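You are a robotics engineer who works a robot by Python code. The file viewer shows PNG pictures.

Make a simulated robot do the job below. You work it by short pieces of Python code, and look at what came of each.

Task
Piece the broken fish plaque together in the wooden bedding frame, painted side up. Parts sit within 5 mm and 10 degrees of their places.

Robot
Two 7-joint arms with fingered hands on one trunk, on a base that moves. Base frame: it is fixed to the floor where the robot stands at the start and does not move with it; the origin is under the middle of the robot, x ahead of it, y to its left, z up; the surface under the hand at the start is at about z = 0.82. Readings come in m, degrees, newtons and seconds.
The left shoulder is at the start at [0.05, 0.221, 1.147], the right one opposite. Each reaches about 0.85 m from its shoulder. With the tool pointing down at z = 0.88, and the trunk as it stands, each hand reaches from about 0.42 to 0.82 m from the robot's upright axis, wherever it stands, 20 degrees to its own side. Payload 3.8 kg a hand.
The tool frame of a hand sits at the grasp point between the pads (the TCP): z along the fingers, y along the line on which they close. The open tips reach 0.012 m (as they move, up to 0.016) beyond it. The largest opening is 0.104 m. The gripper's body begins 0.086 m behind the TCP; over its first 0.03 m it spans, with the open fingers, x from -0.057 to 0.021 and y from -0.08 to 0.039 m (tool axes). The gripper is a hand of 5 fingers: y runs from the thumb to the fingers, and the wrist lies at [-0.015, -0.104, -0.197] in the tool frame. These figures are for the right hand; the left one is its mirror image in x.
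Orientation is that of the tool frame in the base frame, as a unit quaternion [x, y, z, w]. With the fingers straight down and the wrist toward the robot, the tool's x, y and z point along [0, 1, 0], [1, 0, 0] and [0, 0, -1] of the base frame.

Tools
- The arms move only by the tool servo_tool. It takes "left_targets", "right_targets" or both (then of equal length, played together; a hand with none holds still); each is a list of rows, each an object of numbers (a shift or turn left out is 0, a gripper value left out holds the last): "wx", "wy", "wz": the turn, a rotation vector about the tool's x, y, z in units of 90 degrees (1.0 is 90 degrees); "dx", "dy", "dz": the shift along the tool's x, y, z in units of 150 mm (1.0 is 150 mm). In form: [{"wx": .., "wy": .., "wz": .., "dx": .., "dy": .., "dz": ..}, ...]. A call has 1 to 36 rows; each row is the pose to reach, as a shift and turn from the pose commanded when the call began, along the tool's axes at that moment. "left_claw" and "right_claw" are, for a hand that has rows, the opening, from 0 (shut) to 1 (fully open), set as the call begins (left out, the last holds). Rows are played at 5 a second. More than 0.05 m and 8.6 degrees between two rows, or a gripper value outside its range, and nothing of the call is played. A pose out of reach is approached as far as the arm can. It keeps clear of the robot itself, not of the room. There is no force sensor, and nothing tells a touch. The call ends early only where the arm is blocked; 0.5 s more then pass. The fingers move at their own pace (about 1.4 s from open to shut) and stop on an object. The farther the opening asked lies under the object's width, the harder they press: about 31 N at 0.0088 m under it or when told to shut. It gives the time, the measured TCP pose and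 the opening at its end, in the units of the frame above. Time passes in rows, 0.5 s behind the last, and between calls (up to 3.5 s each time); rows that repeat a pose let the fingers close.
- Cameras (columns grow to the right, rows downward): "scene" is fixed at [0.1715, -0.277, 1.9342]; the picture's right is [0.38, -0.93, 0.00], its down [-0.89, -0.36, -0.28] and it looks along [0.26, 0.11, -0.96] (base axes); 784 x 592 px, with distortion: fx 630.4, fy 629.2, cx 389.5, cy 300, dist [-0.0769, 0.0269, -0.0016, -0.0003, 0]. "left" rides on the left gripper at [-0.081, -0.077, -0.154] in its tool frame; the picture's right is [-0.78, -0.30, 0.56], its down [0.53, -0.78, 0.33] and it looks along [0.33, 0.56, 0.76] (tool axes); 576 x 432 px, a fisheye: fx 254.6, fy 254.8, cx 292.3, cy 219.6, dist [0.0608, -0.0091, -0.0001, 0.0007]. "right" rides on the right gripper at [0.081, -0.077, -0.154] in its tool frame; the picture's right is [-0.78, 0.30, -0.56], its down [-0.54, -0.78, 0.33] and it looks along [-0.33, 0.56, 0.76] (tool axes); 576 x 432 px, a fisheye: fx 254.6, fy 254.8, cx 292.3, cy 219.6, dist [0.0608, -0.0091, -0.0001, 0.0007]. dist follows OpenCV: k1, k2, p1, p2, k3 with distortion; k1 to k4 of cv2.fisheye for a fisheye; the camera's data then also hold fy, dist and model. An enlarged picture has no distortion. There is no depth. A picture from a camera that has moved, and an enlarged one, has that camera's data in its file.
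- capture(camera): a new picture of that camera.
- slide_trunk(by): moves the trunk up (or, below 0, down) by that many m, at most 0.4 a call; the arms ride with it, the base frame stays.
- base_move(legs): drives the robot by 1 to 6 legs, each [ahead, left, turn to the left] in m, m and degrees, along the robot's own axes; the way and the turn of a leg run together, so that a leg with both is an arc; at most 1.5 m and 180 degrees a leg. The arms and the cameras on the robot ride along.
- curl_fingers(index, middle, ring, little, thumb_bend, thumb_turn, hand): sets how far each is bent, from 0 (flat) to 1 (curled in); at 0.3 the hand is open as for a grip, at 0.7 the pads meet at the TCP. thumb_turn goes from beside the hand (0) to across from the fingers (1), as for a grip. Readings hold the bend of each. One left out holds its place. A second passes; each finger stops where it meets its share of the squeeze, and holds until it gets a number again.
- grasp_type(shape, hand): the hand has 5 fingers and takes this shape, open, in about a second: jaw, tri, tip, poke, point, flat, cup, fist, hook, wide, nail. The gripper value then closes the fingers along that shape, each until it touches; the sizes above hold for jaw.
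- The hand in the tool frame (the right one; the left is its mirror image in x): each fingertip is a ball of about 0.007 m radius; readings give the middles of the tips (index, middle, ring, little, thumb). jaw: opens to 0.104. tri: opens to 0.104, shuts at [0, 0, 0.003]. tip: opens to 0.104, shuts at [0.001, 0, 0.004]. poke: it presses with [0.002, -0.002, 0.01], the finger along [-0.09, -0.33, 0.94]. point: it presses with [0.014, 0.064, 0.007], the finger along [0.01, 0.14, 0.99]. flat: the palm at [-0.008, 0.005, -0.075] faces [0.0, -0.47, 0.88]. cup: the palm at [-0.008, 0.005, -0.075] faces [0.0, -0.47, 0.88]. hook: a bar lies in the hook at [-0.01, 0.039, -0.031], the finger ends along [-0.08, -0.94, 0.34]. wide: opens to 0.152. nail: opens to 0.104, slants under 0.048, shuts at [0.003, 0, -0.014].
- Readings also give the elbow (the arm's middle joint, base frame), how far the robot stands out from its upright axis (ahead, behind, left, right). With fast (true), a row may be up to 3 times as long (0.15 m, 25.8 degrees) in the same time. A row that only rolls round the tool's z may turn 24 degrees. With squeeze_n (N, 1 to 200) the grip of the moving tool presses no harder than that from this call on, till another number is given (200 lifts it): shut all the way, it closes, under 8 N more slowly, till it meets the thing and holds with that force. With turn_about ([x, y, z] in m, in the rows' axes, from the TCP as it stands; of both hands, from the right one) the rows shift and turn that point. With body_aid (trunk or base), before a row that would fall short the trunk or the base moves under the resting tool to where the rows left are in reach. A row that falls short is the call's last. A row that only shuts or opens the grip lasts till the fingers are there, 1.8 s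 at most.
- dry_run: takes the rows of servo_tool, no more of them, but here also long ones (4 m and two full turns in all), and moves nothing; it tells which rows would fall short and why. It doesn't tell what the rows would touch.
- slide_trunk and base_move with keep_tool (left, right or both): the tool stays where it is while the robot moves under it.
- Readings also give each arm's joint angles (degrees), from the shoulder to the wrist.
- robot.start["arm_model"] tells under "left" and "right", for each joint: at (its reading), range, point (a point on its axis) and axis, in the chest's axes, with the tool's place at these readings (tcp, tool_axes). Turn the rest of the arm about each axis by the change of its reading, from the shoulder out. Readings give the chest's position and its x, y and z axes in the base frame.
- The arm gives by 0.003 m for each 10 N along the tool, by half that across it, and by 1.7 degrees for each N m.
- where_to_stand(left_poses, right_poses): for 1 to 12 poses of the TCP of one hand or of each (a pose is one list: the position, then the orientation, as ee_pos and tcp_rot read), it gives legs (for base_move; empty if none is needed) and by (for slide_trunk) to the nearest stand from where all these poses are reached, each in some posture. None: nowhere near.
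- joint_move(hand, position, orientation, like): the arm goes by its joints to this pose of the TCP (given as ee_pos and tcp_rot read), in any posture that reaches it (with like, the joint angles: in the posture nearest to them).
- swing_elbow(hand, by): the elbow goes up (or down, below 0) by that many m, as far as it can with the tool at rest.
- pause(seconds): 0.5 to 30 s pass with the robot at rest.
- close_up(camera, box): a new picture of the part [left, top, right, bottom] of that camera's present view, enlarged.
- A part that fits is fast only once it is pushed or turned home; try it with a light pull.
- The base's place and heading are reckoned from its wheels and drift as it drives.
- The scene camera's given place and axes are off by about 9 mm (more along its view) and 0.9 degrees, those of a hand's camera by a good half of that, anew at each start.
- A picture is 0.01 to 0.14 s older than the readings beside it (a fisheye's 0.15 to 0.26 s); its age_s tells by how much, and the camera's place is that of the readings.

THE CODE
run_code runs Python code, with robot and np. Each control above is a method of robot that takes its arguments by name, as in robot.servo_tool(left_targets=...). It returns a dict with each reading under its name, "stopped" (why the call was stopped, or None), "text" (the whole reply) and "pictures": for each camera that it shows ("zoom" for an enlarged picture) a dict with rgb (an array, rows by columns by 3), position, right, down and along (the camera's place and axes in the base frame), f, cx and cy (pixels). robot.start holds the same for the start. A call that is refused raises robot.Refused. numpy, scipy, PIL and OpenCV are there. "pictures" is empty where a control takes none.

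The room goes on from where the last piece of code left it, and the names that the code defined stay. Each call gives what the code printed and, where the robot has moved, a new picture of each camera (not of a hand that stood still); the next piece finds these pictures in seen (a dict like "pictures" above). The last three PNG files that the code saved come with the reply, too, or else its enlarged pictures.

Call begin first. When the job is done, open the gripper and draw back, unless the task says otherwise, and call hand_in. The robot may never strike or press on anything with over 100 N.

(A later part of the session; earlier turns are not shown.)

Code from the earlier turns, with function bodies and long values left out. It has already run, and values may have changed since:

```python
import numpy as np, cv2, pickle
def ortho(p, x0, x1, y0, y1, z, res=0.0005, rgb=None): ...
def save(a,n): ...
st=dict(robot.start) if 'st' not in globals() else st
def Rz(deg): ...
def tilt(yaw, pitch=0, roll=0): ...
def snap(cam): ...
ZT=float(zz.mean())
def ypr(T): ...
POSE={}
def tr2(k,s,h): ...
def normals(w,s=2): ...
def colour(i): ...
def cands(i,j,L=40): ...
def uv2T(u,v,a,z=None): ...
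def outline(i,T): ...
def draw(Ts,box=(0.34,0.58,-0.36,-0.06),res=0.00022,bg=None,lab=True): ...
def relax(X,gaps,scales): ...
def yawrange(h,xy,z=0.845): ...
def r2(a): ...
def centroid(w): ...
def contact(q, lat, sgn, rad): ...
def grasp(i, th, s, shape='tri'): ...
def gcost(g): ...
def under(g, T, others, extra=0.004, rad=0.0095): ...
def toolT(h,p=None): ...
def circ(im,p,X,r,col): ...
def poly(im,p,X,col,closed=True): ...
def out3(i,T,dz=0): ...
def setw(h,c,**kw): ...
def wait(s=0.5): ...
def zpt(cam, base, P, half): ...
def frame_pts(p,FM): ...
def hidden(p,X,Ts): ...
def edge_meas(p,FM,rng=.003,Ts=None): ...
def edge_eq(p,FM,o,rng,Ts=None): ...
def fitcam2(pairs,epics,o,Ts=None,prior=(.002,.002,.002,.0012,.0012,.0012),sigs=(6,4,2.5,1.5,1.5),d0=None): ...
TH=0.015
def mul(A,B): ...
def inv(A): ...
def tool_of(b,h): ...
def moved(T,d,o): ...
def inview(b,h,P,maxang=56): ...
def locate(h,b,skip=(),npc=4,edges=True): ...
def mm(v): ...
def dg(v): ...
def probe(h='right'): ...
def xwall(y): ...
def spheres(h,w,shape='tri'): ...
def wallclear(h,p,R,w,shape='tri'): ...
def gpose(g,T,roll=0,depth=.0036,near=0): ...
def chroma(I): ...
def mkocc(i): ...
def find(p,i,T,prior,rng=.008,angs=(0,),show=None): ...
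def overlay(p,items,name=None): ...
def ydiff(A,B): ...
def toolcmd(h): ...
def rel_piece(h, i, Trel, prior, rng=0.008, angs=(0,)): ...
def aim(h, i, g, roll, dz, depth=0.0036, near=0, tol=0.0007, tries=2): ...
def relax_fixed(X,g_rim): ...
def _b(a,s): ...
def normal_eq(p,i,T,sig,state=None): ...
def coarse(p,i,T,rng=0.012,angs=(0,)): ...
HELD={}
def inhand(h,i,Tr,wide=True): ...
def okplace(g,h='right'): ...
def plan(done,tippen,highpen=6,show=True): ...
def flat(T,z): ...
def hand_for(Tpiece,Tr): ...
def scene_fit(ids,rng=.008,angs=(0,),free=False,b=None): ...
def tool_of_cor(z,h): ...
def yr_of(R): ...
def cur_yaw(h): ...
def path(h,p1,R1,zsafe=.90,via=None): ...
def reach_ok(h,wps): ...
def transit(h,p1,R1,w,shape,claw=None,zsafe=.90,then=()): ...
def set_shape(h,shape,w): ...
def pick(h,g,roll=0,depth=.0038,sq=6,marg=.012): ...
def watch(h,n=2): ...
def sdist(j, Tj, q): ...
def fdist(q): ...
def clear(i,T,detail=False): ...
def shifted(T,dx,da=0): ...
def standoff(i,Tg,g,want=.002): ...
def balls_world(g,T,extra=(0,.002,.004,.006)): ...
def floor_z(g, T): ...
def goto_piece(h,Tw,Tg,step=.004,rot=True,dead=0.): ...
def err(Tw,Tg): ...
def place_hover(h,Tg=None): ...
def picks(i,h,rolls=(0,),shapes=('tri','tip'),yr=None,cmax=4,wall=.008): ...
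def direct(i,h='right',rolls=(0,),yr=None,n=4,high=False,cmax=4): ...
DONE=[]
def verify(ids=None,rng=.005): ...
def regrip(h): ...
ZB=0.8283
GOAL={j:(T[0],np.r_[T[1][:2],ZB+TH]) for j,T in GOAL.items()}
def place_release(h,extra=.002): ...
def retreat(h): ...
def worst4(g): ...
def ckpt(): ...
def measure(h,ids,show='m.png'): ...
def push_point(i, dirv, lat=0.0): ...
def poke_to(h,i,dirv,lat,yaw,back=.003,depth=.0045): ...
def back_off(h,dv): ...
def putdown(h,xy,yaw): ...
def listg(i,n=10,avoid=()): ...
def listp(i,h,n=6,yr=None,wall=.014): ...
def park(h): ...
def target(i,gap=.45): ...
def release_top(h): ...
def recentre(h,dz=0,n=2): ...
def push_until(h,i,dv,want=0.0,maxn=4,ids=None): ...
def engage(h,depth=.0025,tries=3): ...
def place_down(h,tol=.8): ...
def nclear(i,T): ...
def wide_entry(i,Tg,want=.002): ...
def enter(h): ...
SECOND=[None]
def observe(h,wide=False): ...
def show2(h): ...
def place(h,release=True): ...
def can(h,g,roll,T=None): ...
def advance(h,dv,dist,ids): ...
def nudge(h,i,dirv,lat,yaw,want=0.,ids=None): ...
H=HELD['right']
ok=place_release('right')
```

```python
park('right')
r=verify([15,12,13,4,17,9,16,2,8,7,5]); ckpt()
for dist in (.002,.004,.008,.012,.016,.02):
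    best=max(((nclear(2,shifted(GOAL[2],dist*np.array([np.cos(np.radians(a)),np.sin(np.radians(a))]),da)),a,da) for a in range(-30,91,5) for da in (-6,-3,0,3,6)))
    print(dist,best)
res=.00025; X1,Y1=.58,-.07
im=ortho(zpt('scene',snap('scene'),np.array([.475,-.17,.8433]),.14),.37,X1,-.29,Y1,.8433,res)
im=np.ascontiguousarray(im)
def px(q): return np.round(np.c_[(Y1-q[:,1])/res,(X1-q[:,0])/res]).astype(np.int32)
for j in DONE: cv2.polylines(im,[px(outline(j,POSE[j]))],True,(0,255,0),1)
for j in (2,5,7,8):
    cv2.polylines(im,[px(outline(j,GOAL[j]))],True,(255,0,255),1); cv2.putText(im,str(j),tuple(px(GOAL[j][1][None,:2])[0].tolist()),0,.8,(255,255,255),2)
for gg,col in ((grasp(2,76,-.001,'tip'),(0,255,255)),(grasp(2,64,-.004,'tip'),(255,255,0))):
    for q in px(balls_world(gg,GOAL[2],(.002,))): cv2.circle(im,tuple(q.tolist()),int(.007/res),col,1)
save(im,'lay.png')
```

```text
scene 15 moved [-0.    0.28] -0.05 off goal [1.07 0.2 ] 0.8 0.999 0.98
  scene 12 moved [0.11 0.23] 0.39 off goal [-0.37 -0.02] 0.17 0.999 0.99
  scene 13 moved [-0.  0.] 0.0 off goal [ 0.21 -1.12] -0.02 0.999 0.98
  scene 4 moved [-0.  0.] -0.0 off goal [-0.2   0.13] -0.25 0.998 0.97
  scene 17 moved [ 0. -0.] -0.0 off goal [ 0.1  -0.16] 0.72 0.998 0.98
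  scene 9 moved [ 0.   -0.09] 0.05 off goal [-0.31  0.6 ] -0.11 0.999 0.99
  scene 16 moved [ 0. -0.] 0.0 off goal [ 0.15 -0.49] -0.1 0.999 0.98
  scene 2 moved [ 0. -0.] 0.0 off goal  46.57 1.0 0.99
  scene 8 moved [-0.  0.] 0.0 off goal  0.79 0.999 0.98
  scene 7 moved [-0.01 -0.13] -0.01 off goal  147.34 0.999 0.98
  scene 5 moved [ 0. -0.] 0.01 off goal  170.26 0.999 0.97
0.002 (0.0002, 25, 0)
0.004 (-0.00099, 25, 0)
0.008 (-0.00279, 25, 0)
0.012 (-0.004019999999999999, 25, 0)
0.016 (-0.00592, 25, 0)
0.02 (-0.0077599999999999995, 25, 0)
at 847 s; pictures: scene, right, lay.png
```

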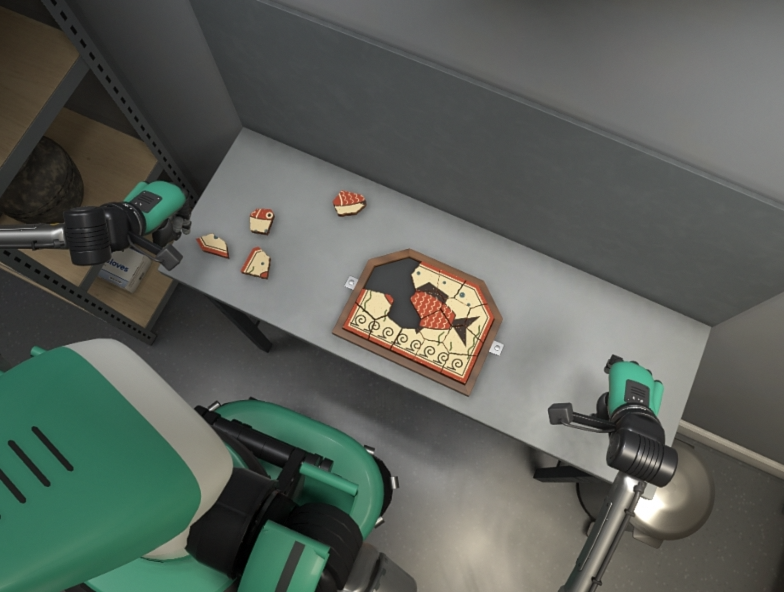

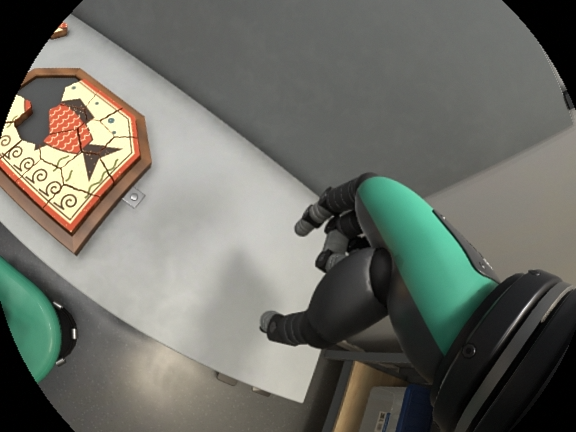

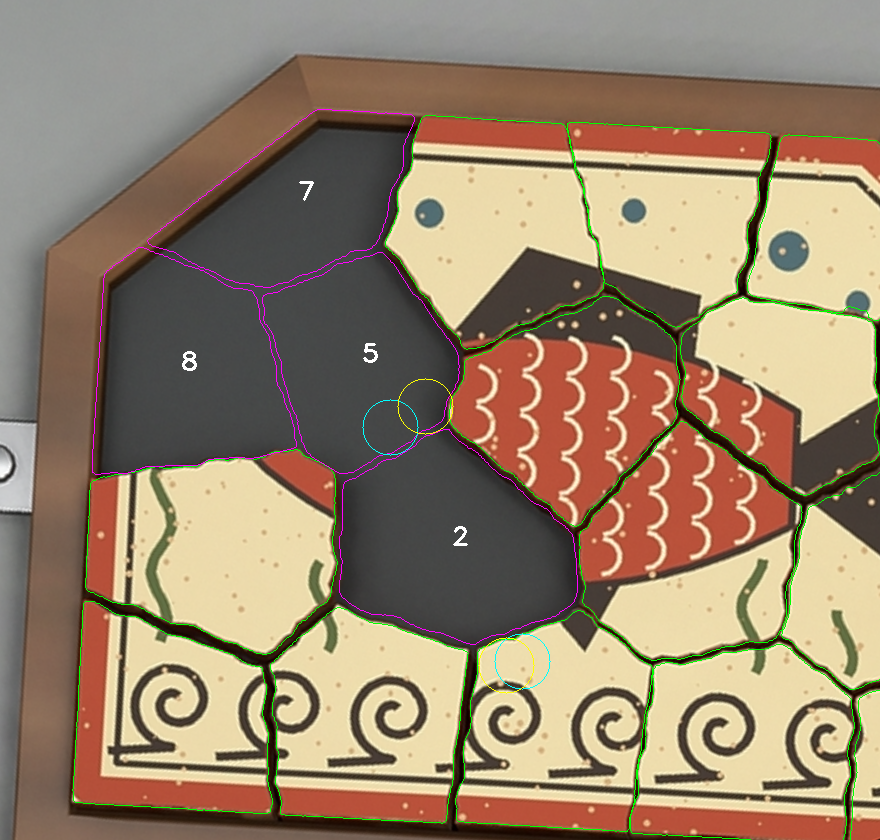

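```python
for th,ss in ((8,(-2,0,2)),(12,(-3,-2,-1,0,1)),(16,(-4,-3,-2,-1,0,1)),(20,(-3,-2,-1,0)),(312,(-3,-2,-1,0,1)),(316,(-3,-2,-1,0,1)),(320,(-2,-1,0,1)),(136,(0,1,2)),(72,(-1,0,1))):
    for shp in ('tip','tri'):
        print(th,shp,[(s_,gg['ang'],round(worst4(gg))) for s_ in ss for gg in [grasp(2,th,s_/1e3,shp)] if gg is not None])
for hh,gg in (('left',grasp(2,16,-.003,'tip')),('right',grasp(2,316,-.002,'tip')),('left',grasp(2,316,-.002,'tip')),('right',grasp(2,136,.001,'tri')),('right',grasp(2,72,0,'tri'))):
    print(hh,gg['th'],can(hh,gg,0),can(hh,gg,0,GOAL[2]))
```

```text
8 tip [(-2, [-1, -33], 28), (0, [4, -33], 28), (2, [5, -27], 34)]
8 tri [(-2, [-5, 7, -33], 28), (0, [-1, 8, -33], 28), (2, [4, -7, -27], 34)]
12 tip [(-3, [0, -6], 30), (-2, [0, -6], 29), (-1, [4, -21], 27), (0, [1, -30], 26), (1, [-2, -29], 22)]
12 tri [(-3, [-9, 7, -6], 30), (-2, [-5, 4, -6], 29), (-1, [0, -7, -21], 27), (0, [0, -11, -30], 26), (1, [1, -11, -29], 22)]
16 tip [(-4, [-4, -8], 17), (-3, [0, -7], 14), (-2, [-3, -7], 24), (-1, [-6, -3], 26), (0, [-14, -2], 26), (1, [-13, -8], 25)]
16 tri [(-4, [-8, 3, -8], 17), (-3, [-8, -8, -7], 13), (-2, [-3, -12, -7], 24), (-1, [-3, -15, -3], 26), (0, [-2, -15, -2], 26), (1, [-5, -14, -8], 25)]
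20 tip [(-3, [-10, -5], 17), (-2, [-18, -5], 16), (-1, [-17, -4], 16), (0, [-17, 0], 21)]
20 tri [(-3, [-6, -17, -5], 14), (-2, [-9, -20, -5], 14), (-1, [-12, -19, -4], 10), (0, [-16, -18, 0], 21)]
312 tip [(-3, [9, -5], 11), (-2, [9, -2], 11), (-1, [10, 2], 12), (0, [10, 3], 13), (1, [11, 7], 17)]
312 tri [(-3, [18, -15, -5], 11), (-2, [23, -11, -2], 10), (-1, [29, -6, 2], 10), (0, [34, -2, 3], 9), (1, [41, -1, 7], 6)]
316 tip [(-3, [3, -6], 9), (-2, [4, -6], 10), (-1, [8, -2], 14), (0, [9, -1], 19), (1, [9, 2], 20)]
316 tri [(-3, [25, -8, -6], 9), (-2, [31, -4, -6], 6), (-1, [37, -3, -2], 10), (0, [44, 1, -1], 11), (1, [48, 5, 2], 11)]
320 tip [(-2, [6, -3], 16), (-1, [6, -2], 21), (0, [7, -2], 26), (1, [11, -2], 32)]
320 tri [(-2, [41, -2, -3], 13), (-1, [44, 3, -2], 13), (0, [48, 3, -2], 10), (1, [40, 3, -2], 11)]
136 tip [(0, [2, -8], 17), (1, [2, -7], 13), (2, [6, -7], 9)]
136 tri [(0, [-5, 1, -8], 17), (1, [-1, 2, -7], 13), (2, [3, 2, -7], 9)]
72 tip [(-1, [15, 8], 11), (0, [8, 12], 13), (1, [8, 13], 14)]
72 tri [(-1, [5, -7, 8], 11), (0, [5, -6, 12], 4), (1, [6, -6, 13], 8)]
left 16 True True
right 316 True True
left 316 True True
right 136 False True
right 72 True True
at 847 s; pictures: scene
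```

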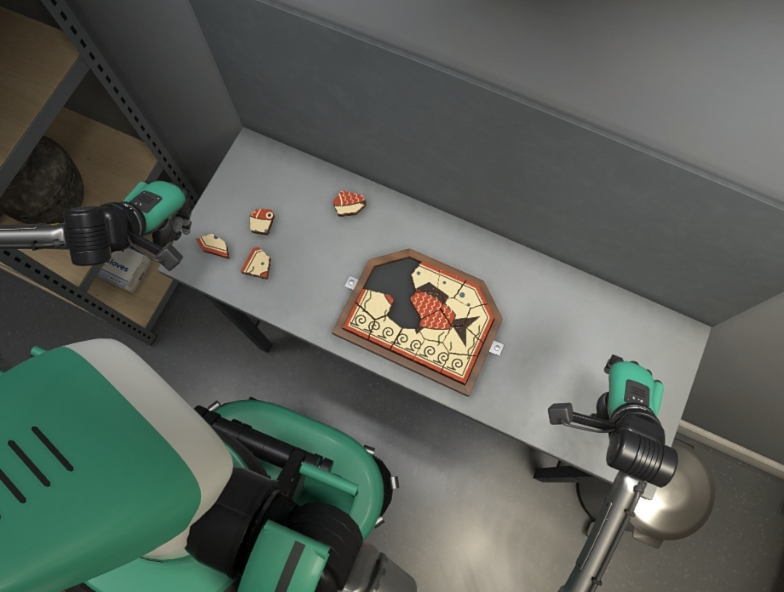

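```python
g2a=grasp(2,316,-.0015,'tip')
pick('right',g2a,0,depth=.0042,sq=5); regrip('right')
```

```text
pick 2 tip yaw -44 roll 0 wall 17.13
 aim dz 0.02 err [-1.88 -1.57 -1.28] yaw err 0.15 {'rms': 5.4, 'frac': 0.79, 'cc': 0.995}
 aim dz 0.02 err [-0.46  0.41 -0.26] yaw err 0.16 {'rms': 5.7, 'frac': 0.81, 'cc': 0.995}
 aim dz 0 err [-0.08 -0.04  1.42] yaw err 0.2 {'rms': 12.8, 'frac': 0.81, 'cc': 0.982}
 aim dz 0 err [1.03 0.51 0.21] yaw err 0.18 {'rms': 13.2, 'frac': 0.8, 'cc': 0.988}
 aim dz 0 err [-0.75  0.99 -0.65] yaw err 0.15 {'rms': 12.5, 'frac': 0.79, 'cc': 0.99}
 in hand: moved [ 0.16  0.09 -0.8 ] turned [ 0.37 -0.3   0.22] tilt 0.48 {'rms': 12.7, 'frac': 0.75, 'cc': 0.975} sd [0.07 0.62 0.85] w 0.0548
 grip now th -43.8 s -1.63 [8, -4] w 58.76 open to 58.88
at 863 s; pictures: scene, right, pick.png
```

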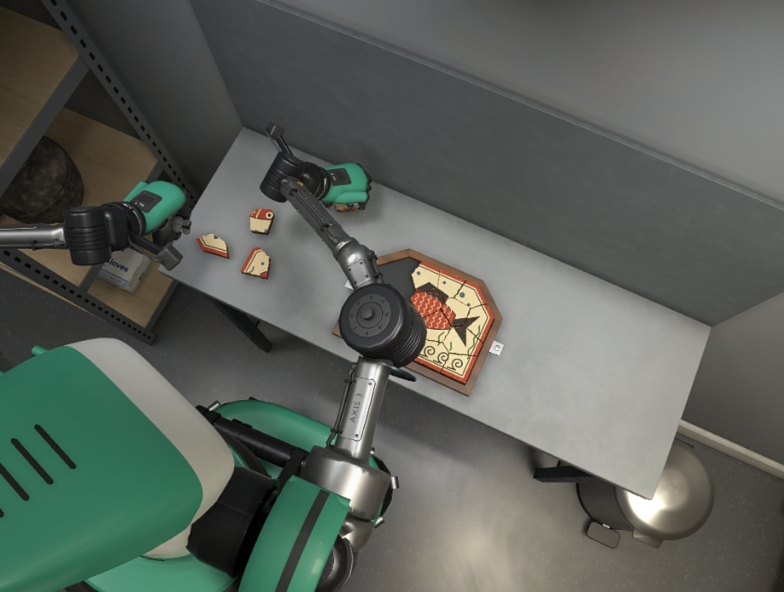

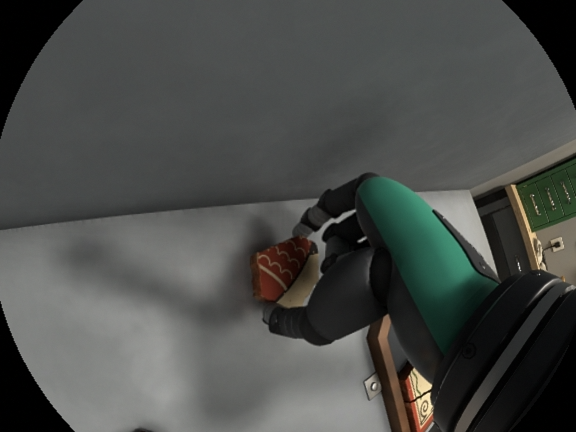

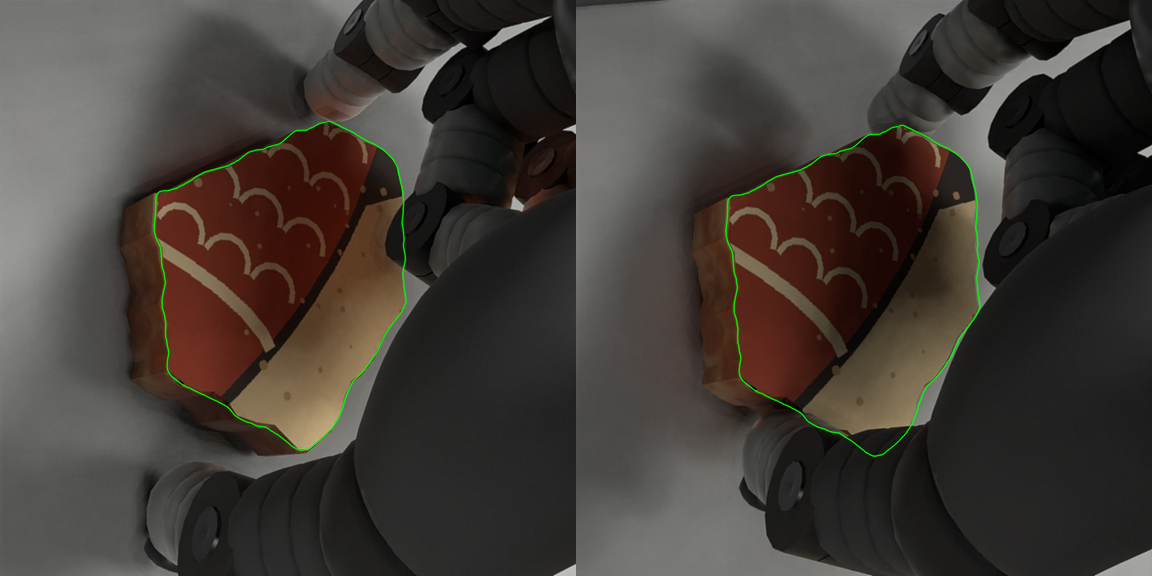

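```python
g2b=grasp(2,72,0,'tri')
T_=(Rz(0).as_matrix(),np.r_[0.49,-0.005,ZT])
print(can('right',g2b,0,T_),can('right',g2a,0,T_),fdist(balls_world(g2b,T_)).max())
putdown('right',[0.49,-0.005],0)
```

```text
True True -0.05300734824877465
 grip now th -43.8 s -1.63 [8, -4] w 58.76 open to 58.88
 in hand: moved [ 0.48 -0.05 -0.24] turned [-0.51  1.05  1.59] tilt 1.17 {'rms': 9.0, 'frac': 0.73, 'cc': 0.987} sd [0.05 0.45 0.62] w 0.0538
  locate [(5, 0.997)] 15 0.02 sd [0.18 0.12 0.3 ] true-cmd [ 1.5   2.35 -2.83]
 grip now th -42.2 s -2.21 [6, -7] w 58.57 open to 58.67
  seen 2 moved [-1.14 -1.19] 1.1 off goal [ 44.79 176.93] 47.66 0.997
at 871 s; pictures: scene, right, m.png
```

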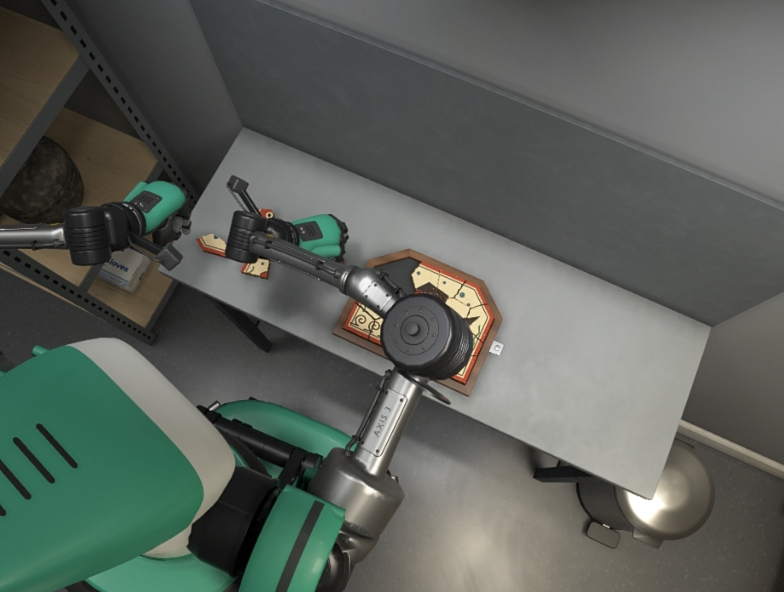

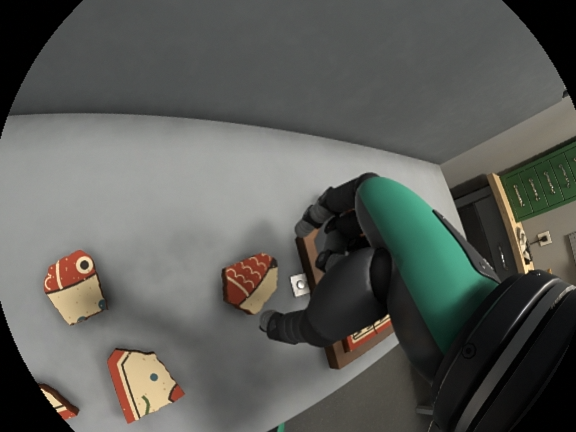

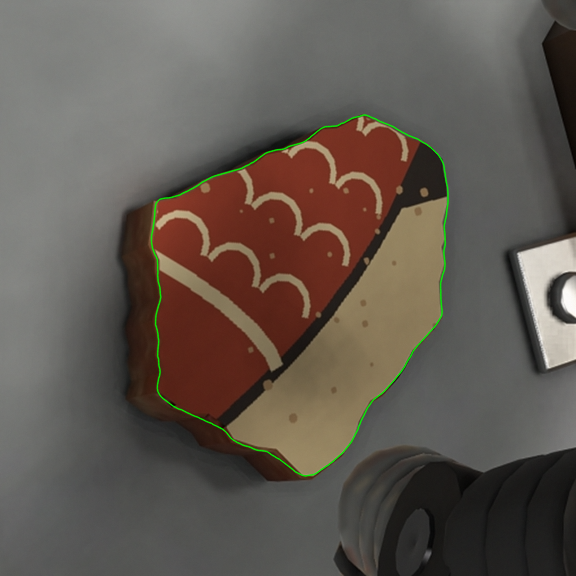

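```python
pick('right',g2b,0,depth=.0031,sq=6); regrip('right')
wait(2); Tr_,inf_,z_,T_,b_=inhand('right',2,HELD['right']['Tr']); HELD['right']['Tr']=Tr_
```

```text
pick 2 tri yaw 73 roll 0 wall 126.36
 aim dz 0.02 err [ 0.95  4.59 -1.49] yaw err -0.24 {'rms': 4.4, 'frac': 0.76, 'cc': 0.996}
 aim dz 0.02 err [ 1.86  0.39 -0.68] yaw err -0.23 {'rms': 4.0, 'frac': 0.81, 'cc': 0.995}
 aim dz 0 err [ 0.7  -0.03 -0.89] yaw err -0.25 {'rms': 5.8, 'frac': 0.74, 'cc': 0.995}
 aim dz 0 err [ 1.19 -0.04 -0.54] yaw err -0.26 {'rms': 5.9, 'frac': 0.75, 'cc': 0.994}
 aim dz 0 err [ 0.04 -0.54  0.41] yaw err -0.26 {'rms': 5.5, 'frac': 0.75, 'cc': 0.995}
 in hand: moved [-0.59 -3.24  0.23] turned [ 0.41 -0.   -1.16] tilt 0.41 {'rms': 5.5, 'frac': 0.7, 'cc': 0.994} sd [0.24 0.12 0.39] w 0.0466
 grip now th 70.8 s 0.59 [10, -6, 14] w 51.54 open to 57.79
 in hand: moved [-0.01 -0.    0.02] turned [ 0.02  0.01 -0.  ] tilt 0.43 {'rms': 5.5, 'frac': 0.69, 'cc': 0.994} sd [0.24 0.12 0.39] w 0.0466
at 891 s; pictures: scene, right, pick.png
```

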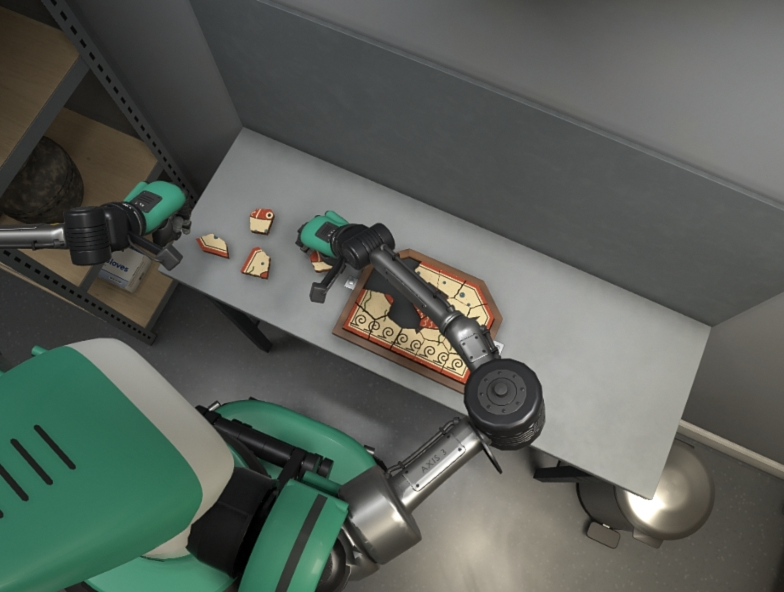

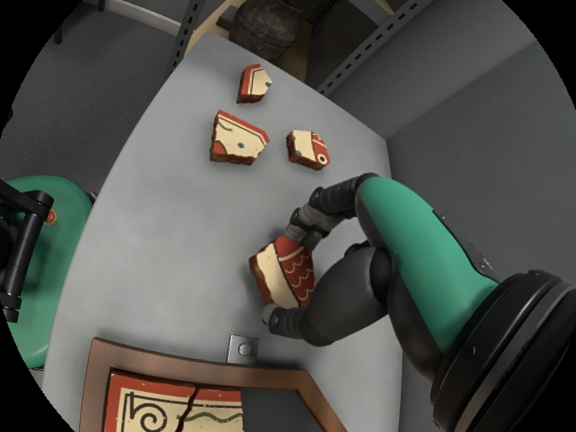

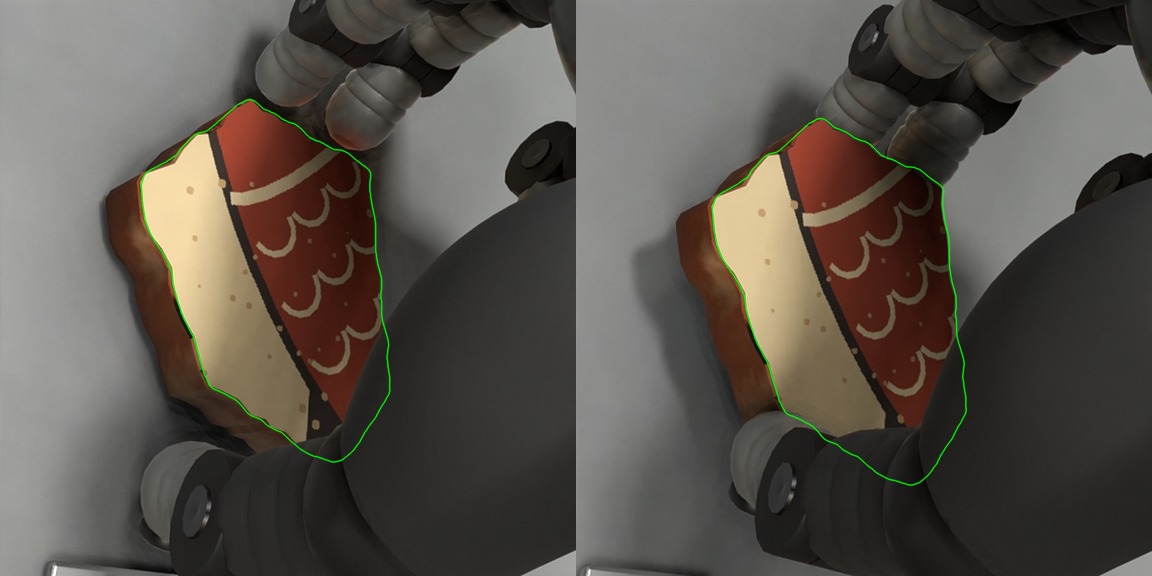

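```python
def centre(i,T0=None):
    # pose with the largest smallest clearance
    from scipy.optimize import minimize
    T0=T0 or GOAL[i]
    def f(x):
        T=shifted(T0,x[:2]/1e3,x[2]); c=np.array(list(clear(i,T,True).values())); return np.log(np.exp(-c*5).sum())/5+.02*(x**2).sum()
    x=minimize(f,np.zeros(3),method='Nelder-Mead',options=dict(initial_simplex=np.r_[np.zeros((1,3)),np.eye(3)*.5],xatol=.03,fatol=.003)).x
    return shifted(T0,x[:2]/1e3,x[2])
Tc=centre(2); print(mm(Tc[1]-GOAL[2][1]),ydiff(Tc,GOAL[2]),clear(2,Tc,True))
place_hover('right',Tc)
transit('left',np.array([0.47,0.0,0.94]),tilt(-70,15,0),.07,'tip',zsafe=.94)
SECOND[0]='left'
Tw=observe('right',True); H=HELD['right']; print(err(Tw,shifted(H['To'],[0,0,.019])),clear(2,Tw,True),'release top',mm(release_top('right')-ZB-TH)); show2('right')
```

```text
[-0.11  0.22  0.  ] 0.24936090869618965 {'rim': 45.32, 4: 1.3, 17: 1.1, 13: 1.28, 12: 1.45, 15: 1.02}
target [-0.11  0.22  0.  ] 0.25 {'rim': 45.32, 4: 1.3, 17: 1.1, 13: 1.28, 12: 1.45, 15: 1.02} standoff [0. 0.] {'rim': 45.32, 4: 1.3, 17: 1.1, 13: 1.28, 12: 1.45, 15: 1.02} fingers over 13 843.3
 in hand: moved [-0.    0.15  0.55] turned [-0.37 -1.11  0.68] tilt 1.16 {'rms': 3.0, 'frac': 0.77, 'cc': 0.996} sd [0.14 0.06 0.22] w 0.0455
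  locate [(12, 0.997), (15, 0.996), (13, 0.993)] 211 0.03 sd [0.02 0.03 0.07] true-cmd [ 1.45  1.56 -0.27]
 hover err (array([ 1.61,  1.61, -0.83]), np.float64(-0.49), np.float64(1.22)) {'rim': 46.78, 4: 0.98, 17: 2.71, 13: 3.07, 12: 2.13, 15: -0.77}
 in hand: moved [-0.13 -0.41 -0.11] turned [-0.08  0.83 -0.39] tilt 0.81 {'rms': 3.0, 'frac': 0.78, 'cc': 0.996} sd [0.13 0.06 0.21] w 0.0459
  locate [(12, 0.997), (13, 0.989), (15, 0.997)] 267 0.03 sd [0.02 0.02 0.04] true-cmd [ 1.53  1.76 -0.47]
 hover err (array([-0.24, -0.08, -0.1 ]), np.float64(-0.07), np.float64(0.81)) {'rim': 45.08, 4: 1.34, 17: 1.04, 13: 1.02, 12: 1.3, 15: 1.02}
 in hand: moved [-0.55  0.29  0.02] turned [ 0.12 -0.01 -1.33] tilt 0.82 {'rms': 3.0, 'frac': 0.78, 'cc': 0.996} sd [0.14 0.06 0.22] w 0.0458
  locate [(12, 0.998), (13, 0.991), (15, 0.997)] 266 0.04 sd [0.02 0.02 0.04] true-cmd [ 1.62  1.64 -0.96]
  stereo [ 0.06 -0.02 -0.11] [ 0.01  0.02 -0.02] {'rms': 3.0, 'frac': 0.87, 'cc': 0.997} used
(array([ 0.41, -0.61, -0.73]), np.float64(1.25), np.float64(0.8)) {'rim': 45.9, 4: 0.31, 17: 0.38, 13: 1.61, 12: 1.85, 15: 1.62} release top 11.83
at 899 s; pictures: scene, right, left, a.png
```

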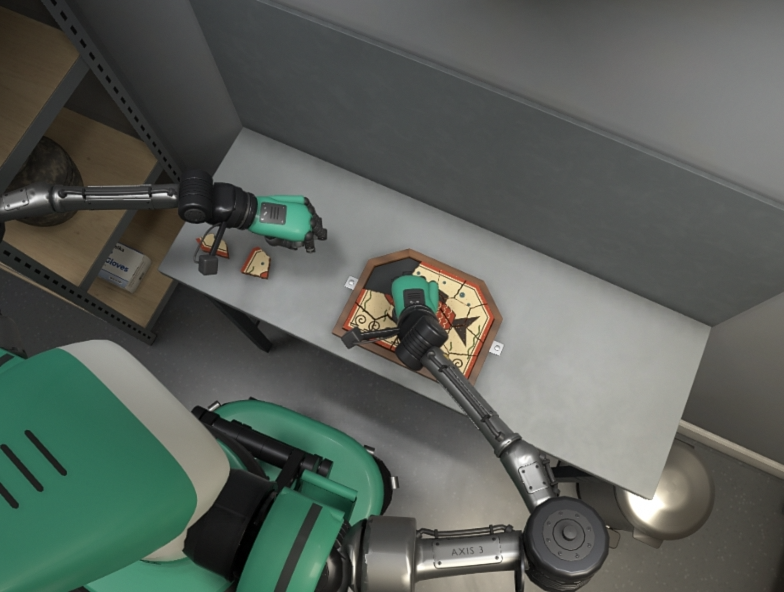

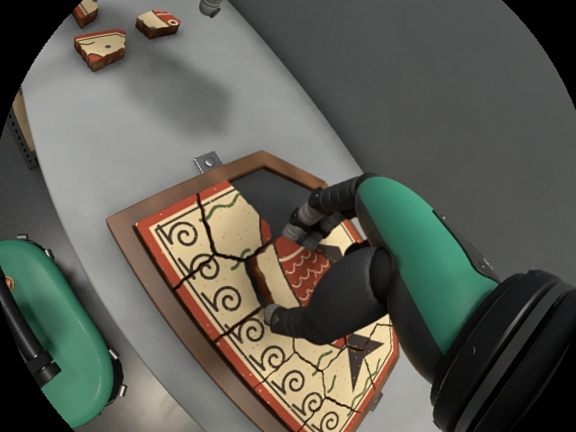

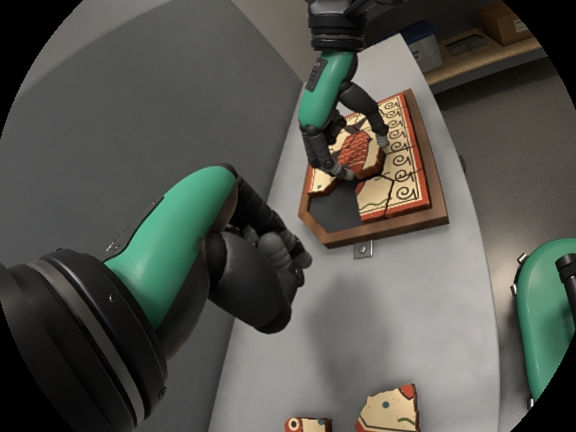

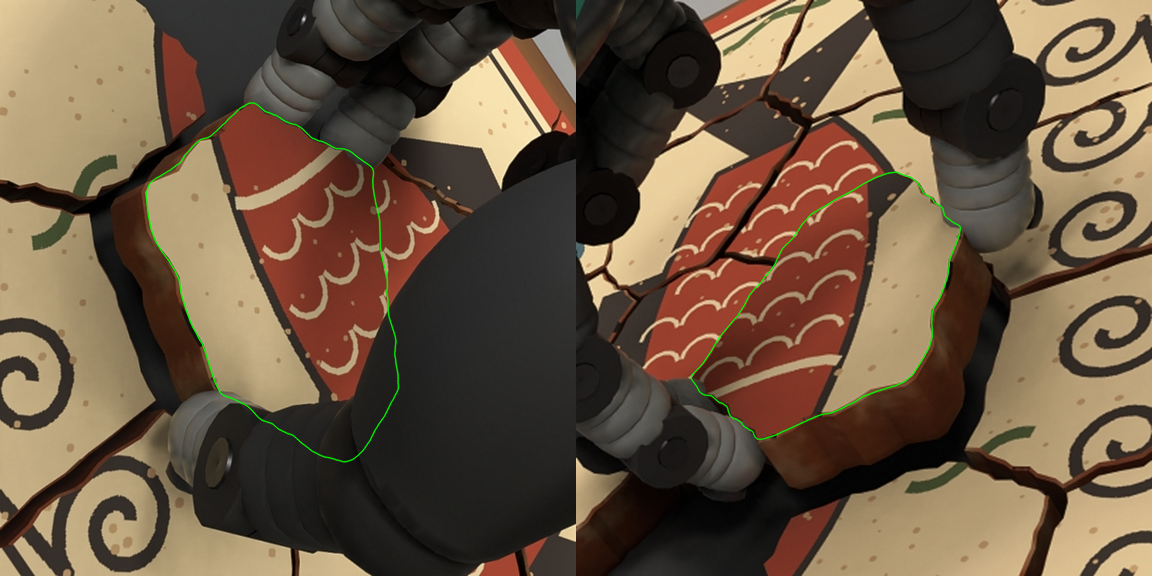

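```python
def settle(h,z=.0175,want=.0007,n=4):
    H=HELD[h]; Th=shifted(H['To'],[0,0,z])
    for k in range(n):
        goto_piece(h,H['Tw'],Th,step=.002); Tw=observe(h,True); print(' hover',err(Tw,Th),clear(H['i'],Tw,True))
        if nclear(H['i'],Tw)>want and ypr(Tw)[1]<1.2: return True
    return False
if settle('right'):
    print(engage('right',.0035))
show2('right')
```

```text
in hand: moved [ 0.76 -0.37 -0.33] turned [0.19 0.11 1.26] tilt 0.5 {'rms': 3.0, 'frac': 0.78, 'cc': 0.996} sd [0.13 0.06 0.21] w 0.0459
  locate [(12, 0.998), (13, 0.986), (15, 0.998)] 334 0.03 sd [0.02 0.02 0.04] true-cmd [ 0.94  1.31 -0.82]
  stereo [ 0.16 -0.08 -0.31] [ 0.01  0.01 -0.02] {'rms': 3.0, 'frac': 0.87, 'cc': 0.996} used
 hover (array([-1.2 ,  0.18,  0.16]), np.float64(-1.06), np.float64(0.46)) {'rim': 44.0, 4: 2.21, 17: 1.45, 13: -0.12, 12: 0.4, 15: 0.65}
 in hand: moved [ 0.15 -0.07 -0.24] turned [ 0.01  0.02 -0.03] tilt 0.42 {'rms': 3.0, 'frac': 0.78, 'cc': 0.996} sd [0.14 0.06 0.22] w 0.0459
  locate [(12, 0.998), (15, 0.997), (13, 0.991)] 212 0.03 sd [0.03 0.03 0.07] true-cmd [ 1.09  1.72 -1.15]
  stereo [ 0.02 -0.    0.03] [ 0.1  -0.01  0.03] {'rms': 3.0, 'frac': 0.87, 'cc': 0.996} used
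 hover (array([ 0.05,  0.51, -0.03]), np.float64(0.03), np.float64(0.18)) {'rim': 45.35, 4: 1.6, 17: 1.6, 13: 1.39, 12: 1.21, 15: 0.56}
 in hand: moved [ 0.   -0.01  0.05] turned [ 0.05 -0.09  0.03] tilt 0.35 {'rms': 3.0, 'frac': 0.77, 'cc': 0.996} sd [0.14 0.06 0.21] w 0.0459
  locate [(12, 0.998), (13, 0.987), (15, 0.997)] 279 0.02 sd [0.02 0.03 0.07] true-cmd [ 1.22  0.35 -2.  ]
  stereo [ 0.07 -0.04 -0.15] [ 0.06  0.01 -0.01] {'rms': 3.0, 'frac': 0.87, 'cc': 0.996} used
 hover (array([ 0.19, -1.41, -1.05]), np.float64(-0.04), np.float64(0.22)) {'rim': 45.59, 4: 0.23, 17: -0.32, 13: 1.17, 12: 2.25, 15: 2.33}
 in hand: moved [ 0.   -0.07 -0.18] turned [-0.02  0.1  -0.02] tilt 0.18 {'rms': 3.0, 'frac': 0.78, 'cc': 0.996} sd [0.14 0.06 0.21] w 0.0463
  locate [(12, 0.998), (15, 0.998), (13, 0.991)] 217 0.03 sd [0.03 0.03 0.07] true-cmd [ 1.04  0.85 -1.69]
  stereo [ 0.05 -0.02 -0.09] [ 0.04  0.   -0.02] {'rms': 3.0, 'frac': 0.87, 'cc': 0.997} used
 hover (array([-0.2 ,  0.45,  0.38]), np.float64(-0.02), np.float64(0.38)) {'rim': 45.09, 4: 1.79, 17: 1.57, 13: 1.13, 12: 1.03, 15: 0.54}
at 903 s; pictures: scene, a.png
```

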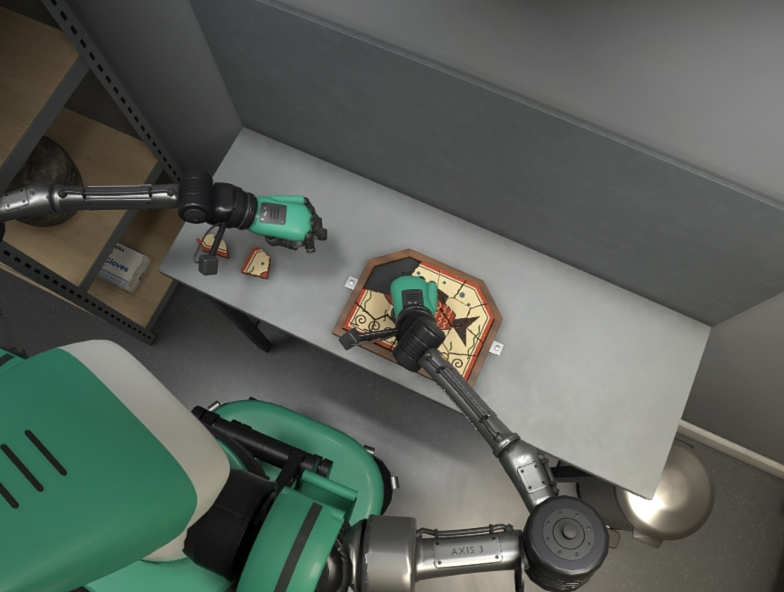

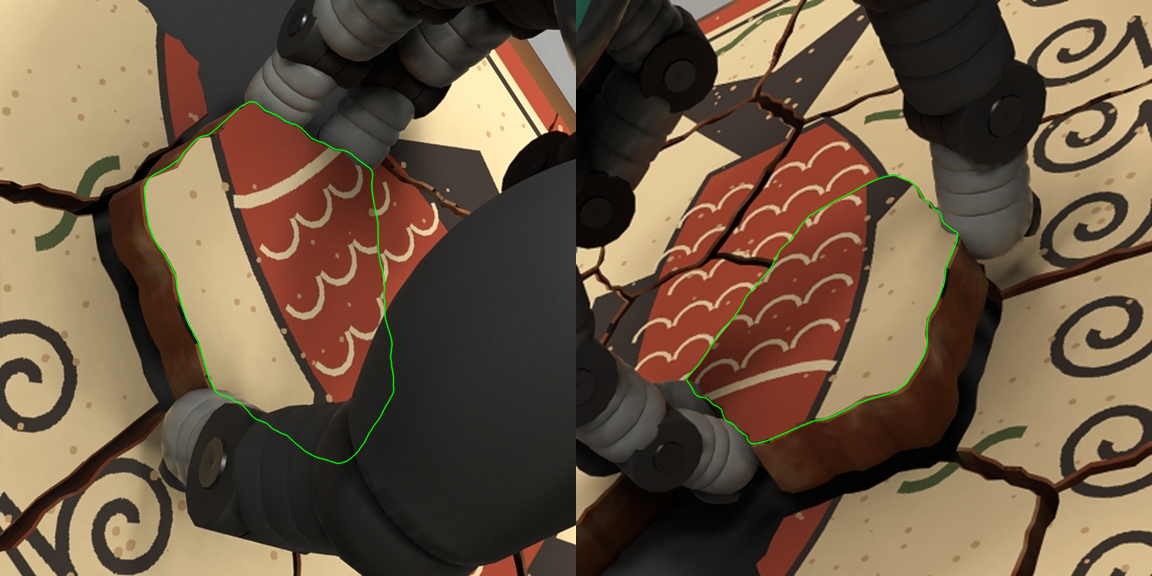

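```python
print(engage('right',.0035)); show2('right')
```

```text
in hand: moved [-0.17 -0.03 -0.14] turned [-0.02  0.26 -0.07] tilt 0.18 {'rms': 3.0, 'frac': 0.78, 'cc': 0.996} sd [0.14 0.06 0.21] w 0.0463
  locate [(12, 0.997), (15, 0.997), (13, 0.983)] 217 0.02 sd [0.03 0.03 0.08] true-cmd [ 0.47  0.67 -1.33]
  stereo [ 0.06 -0.03 -0.06] [ 0.06 -0.    0.04] {'rms': 3.0, 'frac': 0.87, 'cc': 0.996} used
 engage err (array([-0.46, -0.36,  0.45]), np.float64(0.07), np.float64(0.51)) {'rim': 44.88, 4: 1.22, 17: 0.74, 13: 0.78, 12: 1.2, 15: 1.27} bottom below neighbours by 2.27 2.75
True
at 905 s; pictures: scene, right, a.png
```

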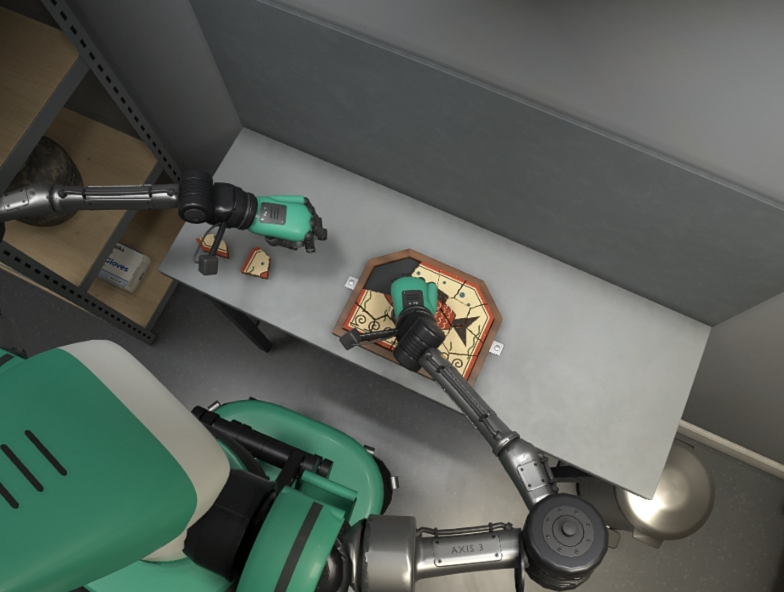

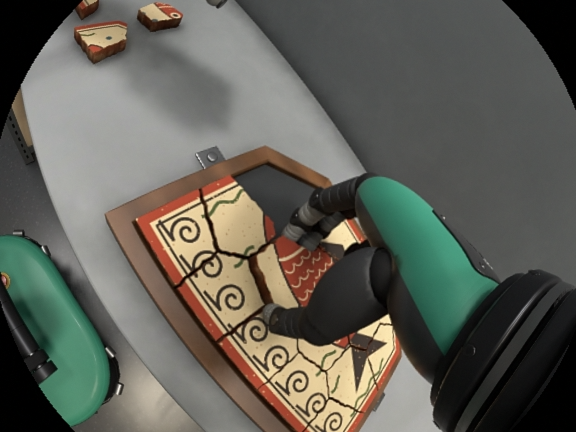

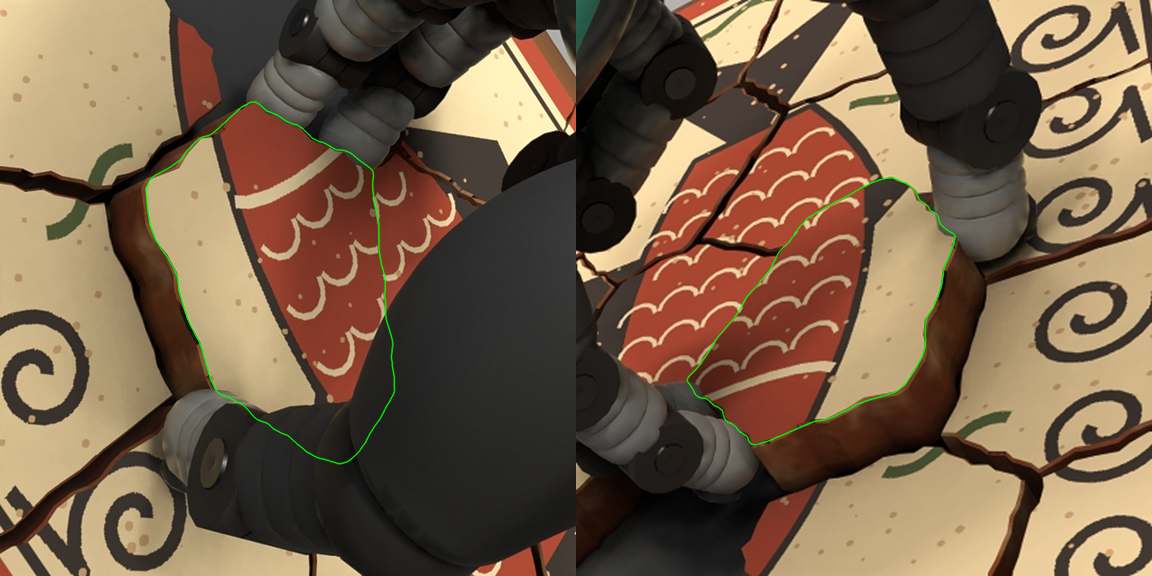

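```python
H=HELD['right']; Tf=(H['Tg'][0],np.r_[H['Tg'][1][:2],release_top('right')-.0005])
goto_piece('right',H['Tw'],Tf,step=.002); Tw=observe('right',True); low=out3(2,Tw,-TH)[:,2]
print(err(Tw,Tf),clear(2,Tw,True),mm(ZB+TH-low.max()))
if ZB+TH-low.max()>.0018 and clear(2,Tw)>-.0003:
    print(place_release('right')); ckpt()
```

```text
in hand: moved [-0.01 -0.17 -0.19] turned [ 0.02  0.   -0.09] tilt 0.46 {'rms': 3.0, 'frac': 0.78, 'cc': 0.996} sd [0.14 0.06 0.21] w 0.0461
  locate [(12, 0.997), (15, 0.997), (13, 0.985)] 215 0.02 sd [0.03 0.02 0.07] true-cmd [ 0.4   1.28 -1.25]
  stereo [ 0.18 -0.08 -0.32] [-0.03  0.02 -0.03] {'rms': 3.0, 'frac': 0.86, 'cc': 0.996} used
(array([-0.04,  0.45, -0.04]), np.float64(0.11), np.float64(0.29)) {'rim': 45.26, 4: 1.62, 17: 1.54, 13: 1.3, 12: 1.13, 15: 0.6} 3.28
 grip now th 70.9 s 1.03 [10, -6, 13] w 51.44 open to 58.07
 opened to 0.0593 of 0.0514
 released: off target (array([-0.28,  1.32, -0.18]), np.float64(-0.95), np.float64(0.19)) {'rms': 3.0, 'frac': 0.86, 'cc': 0.993} {'rim': 44.86, 4: 2.55, 17: 2.52, 13: 1.16, 12: 0.74, 15: -0.39}
True
at 910 s; pictures: scene, right, put.png
```

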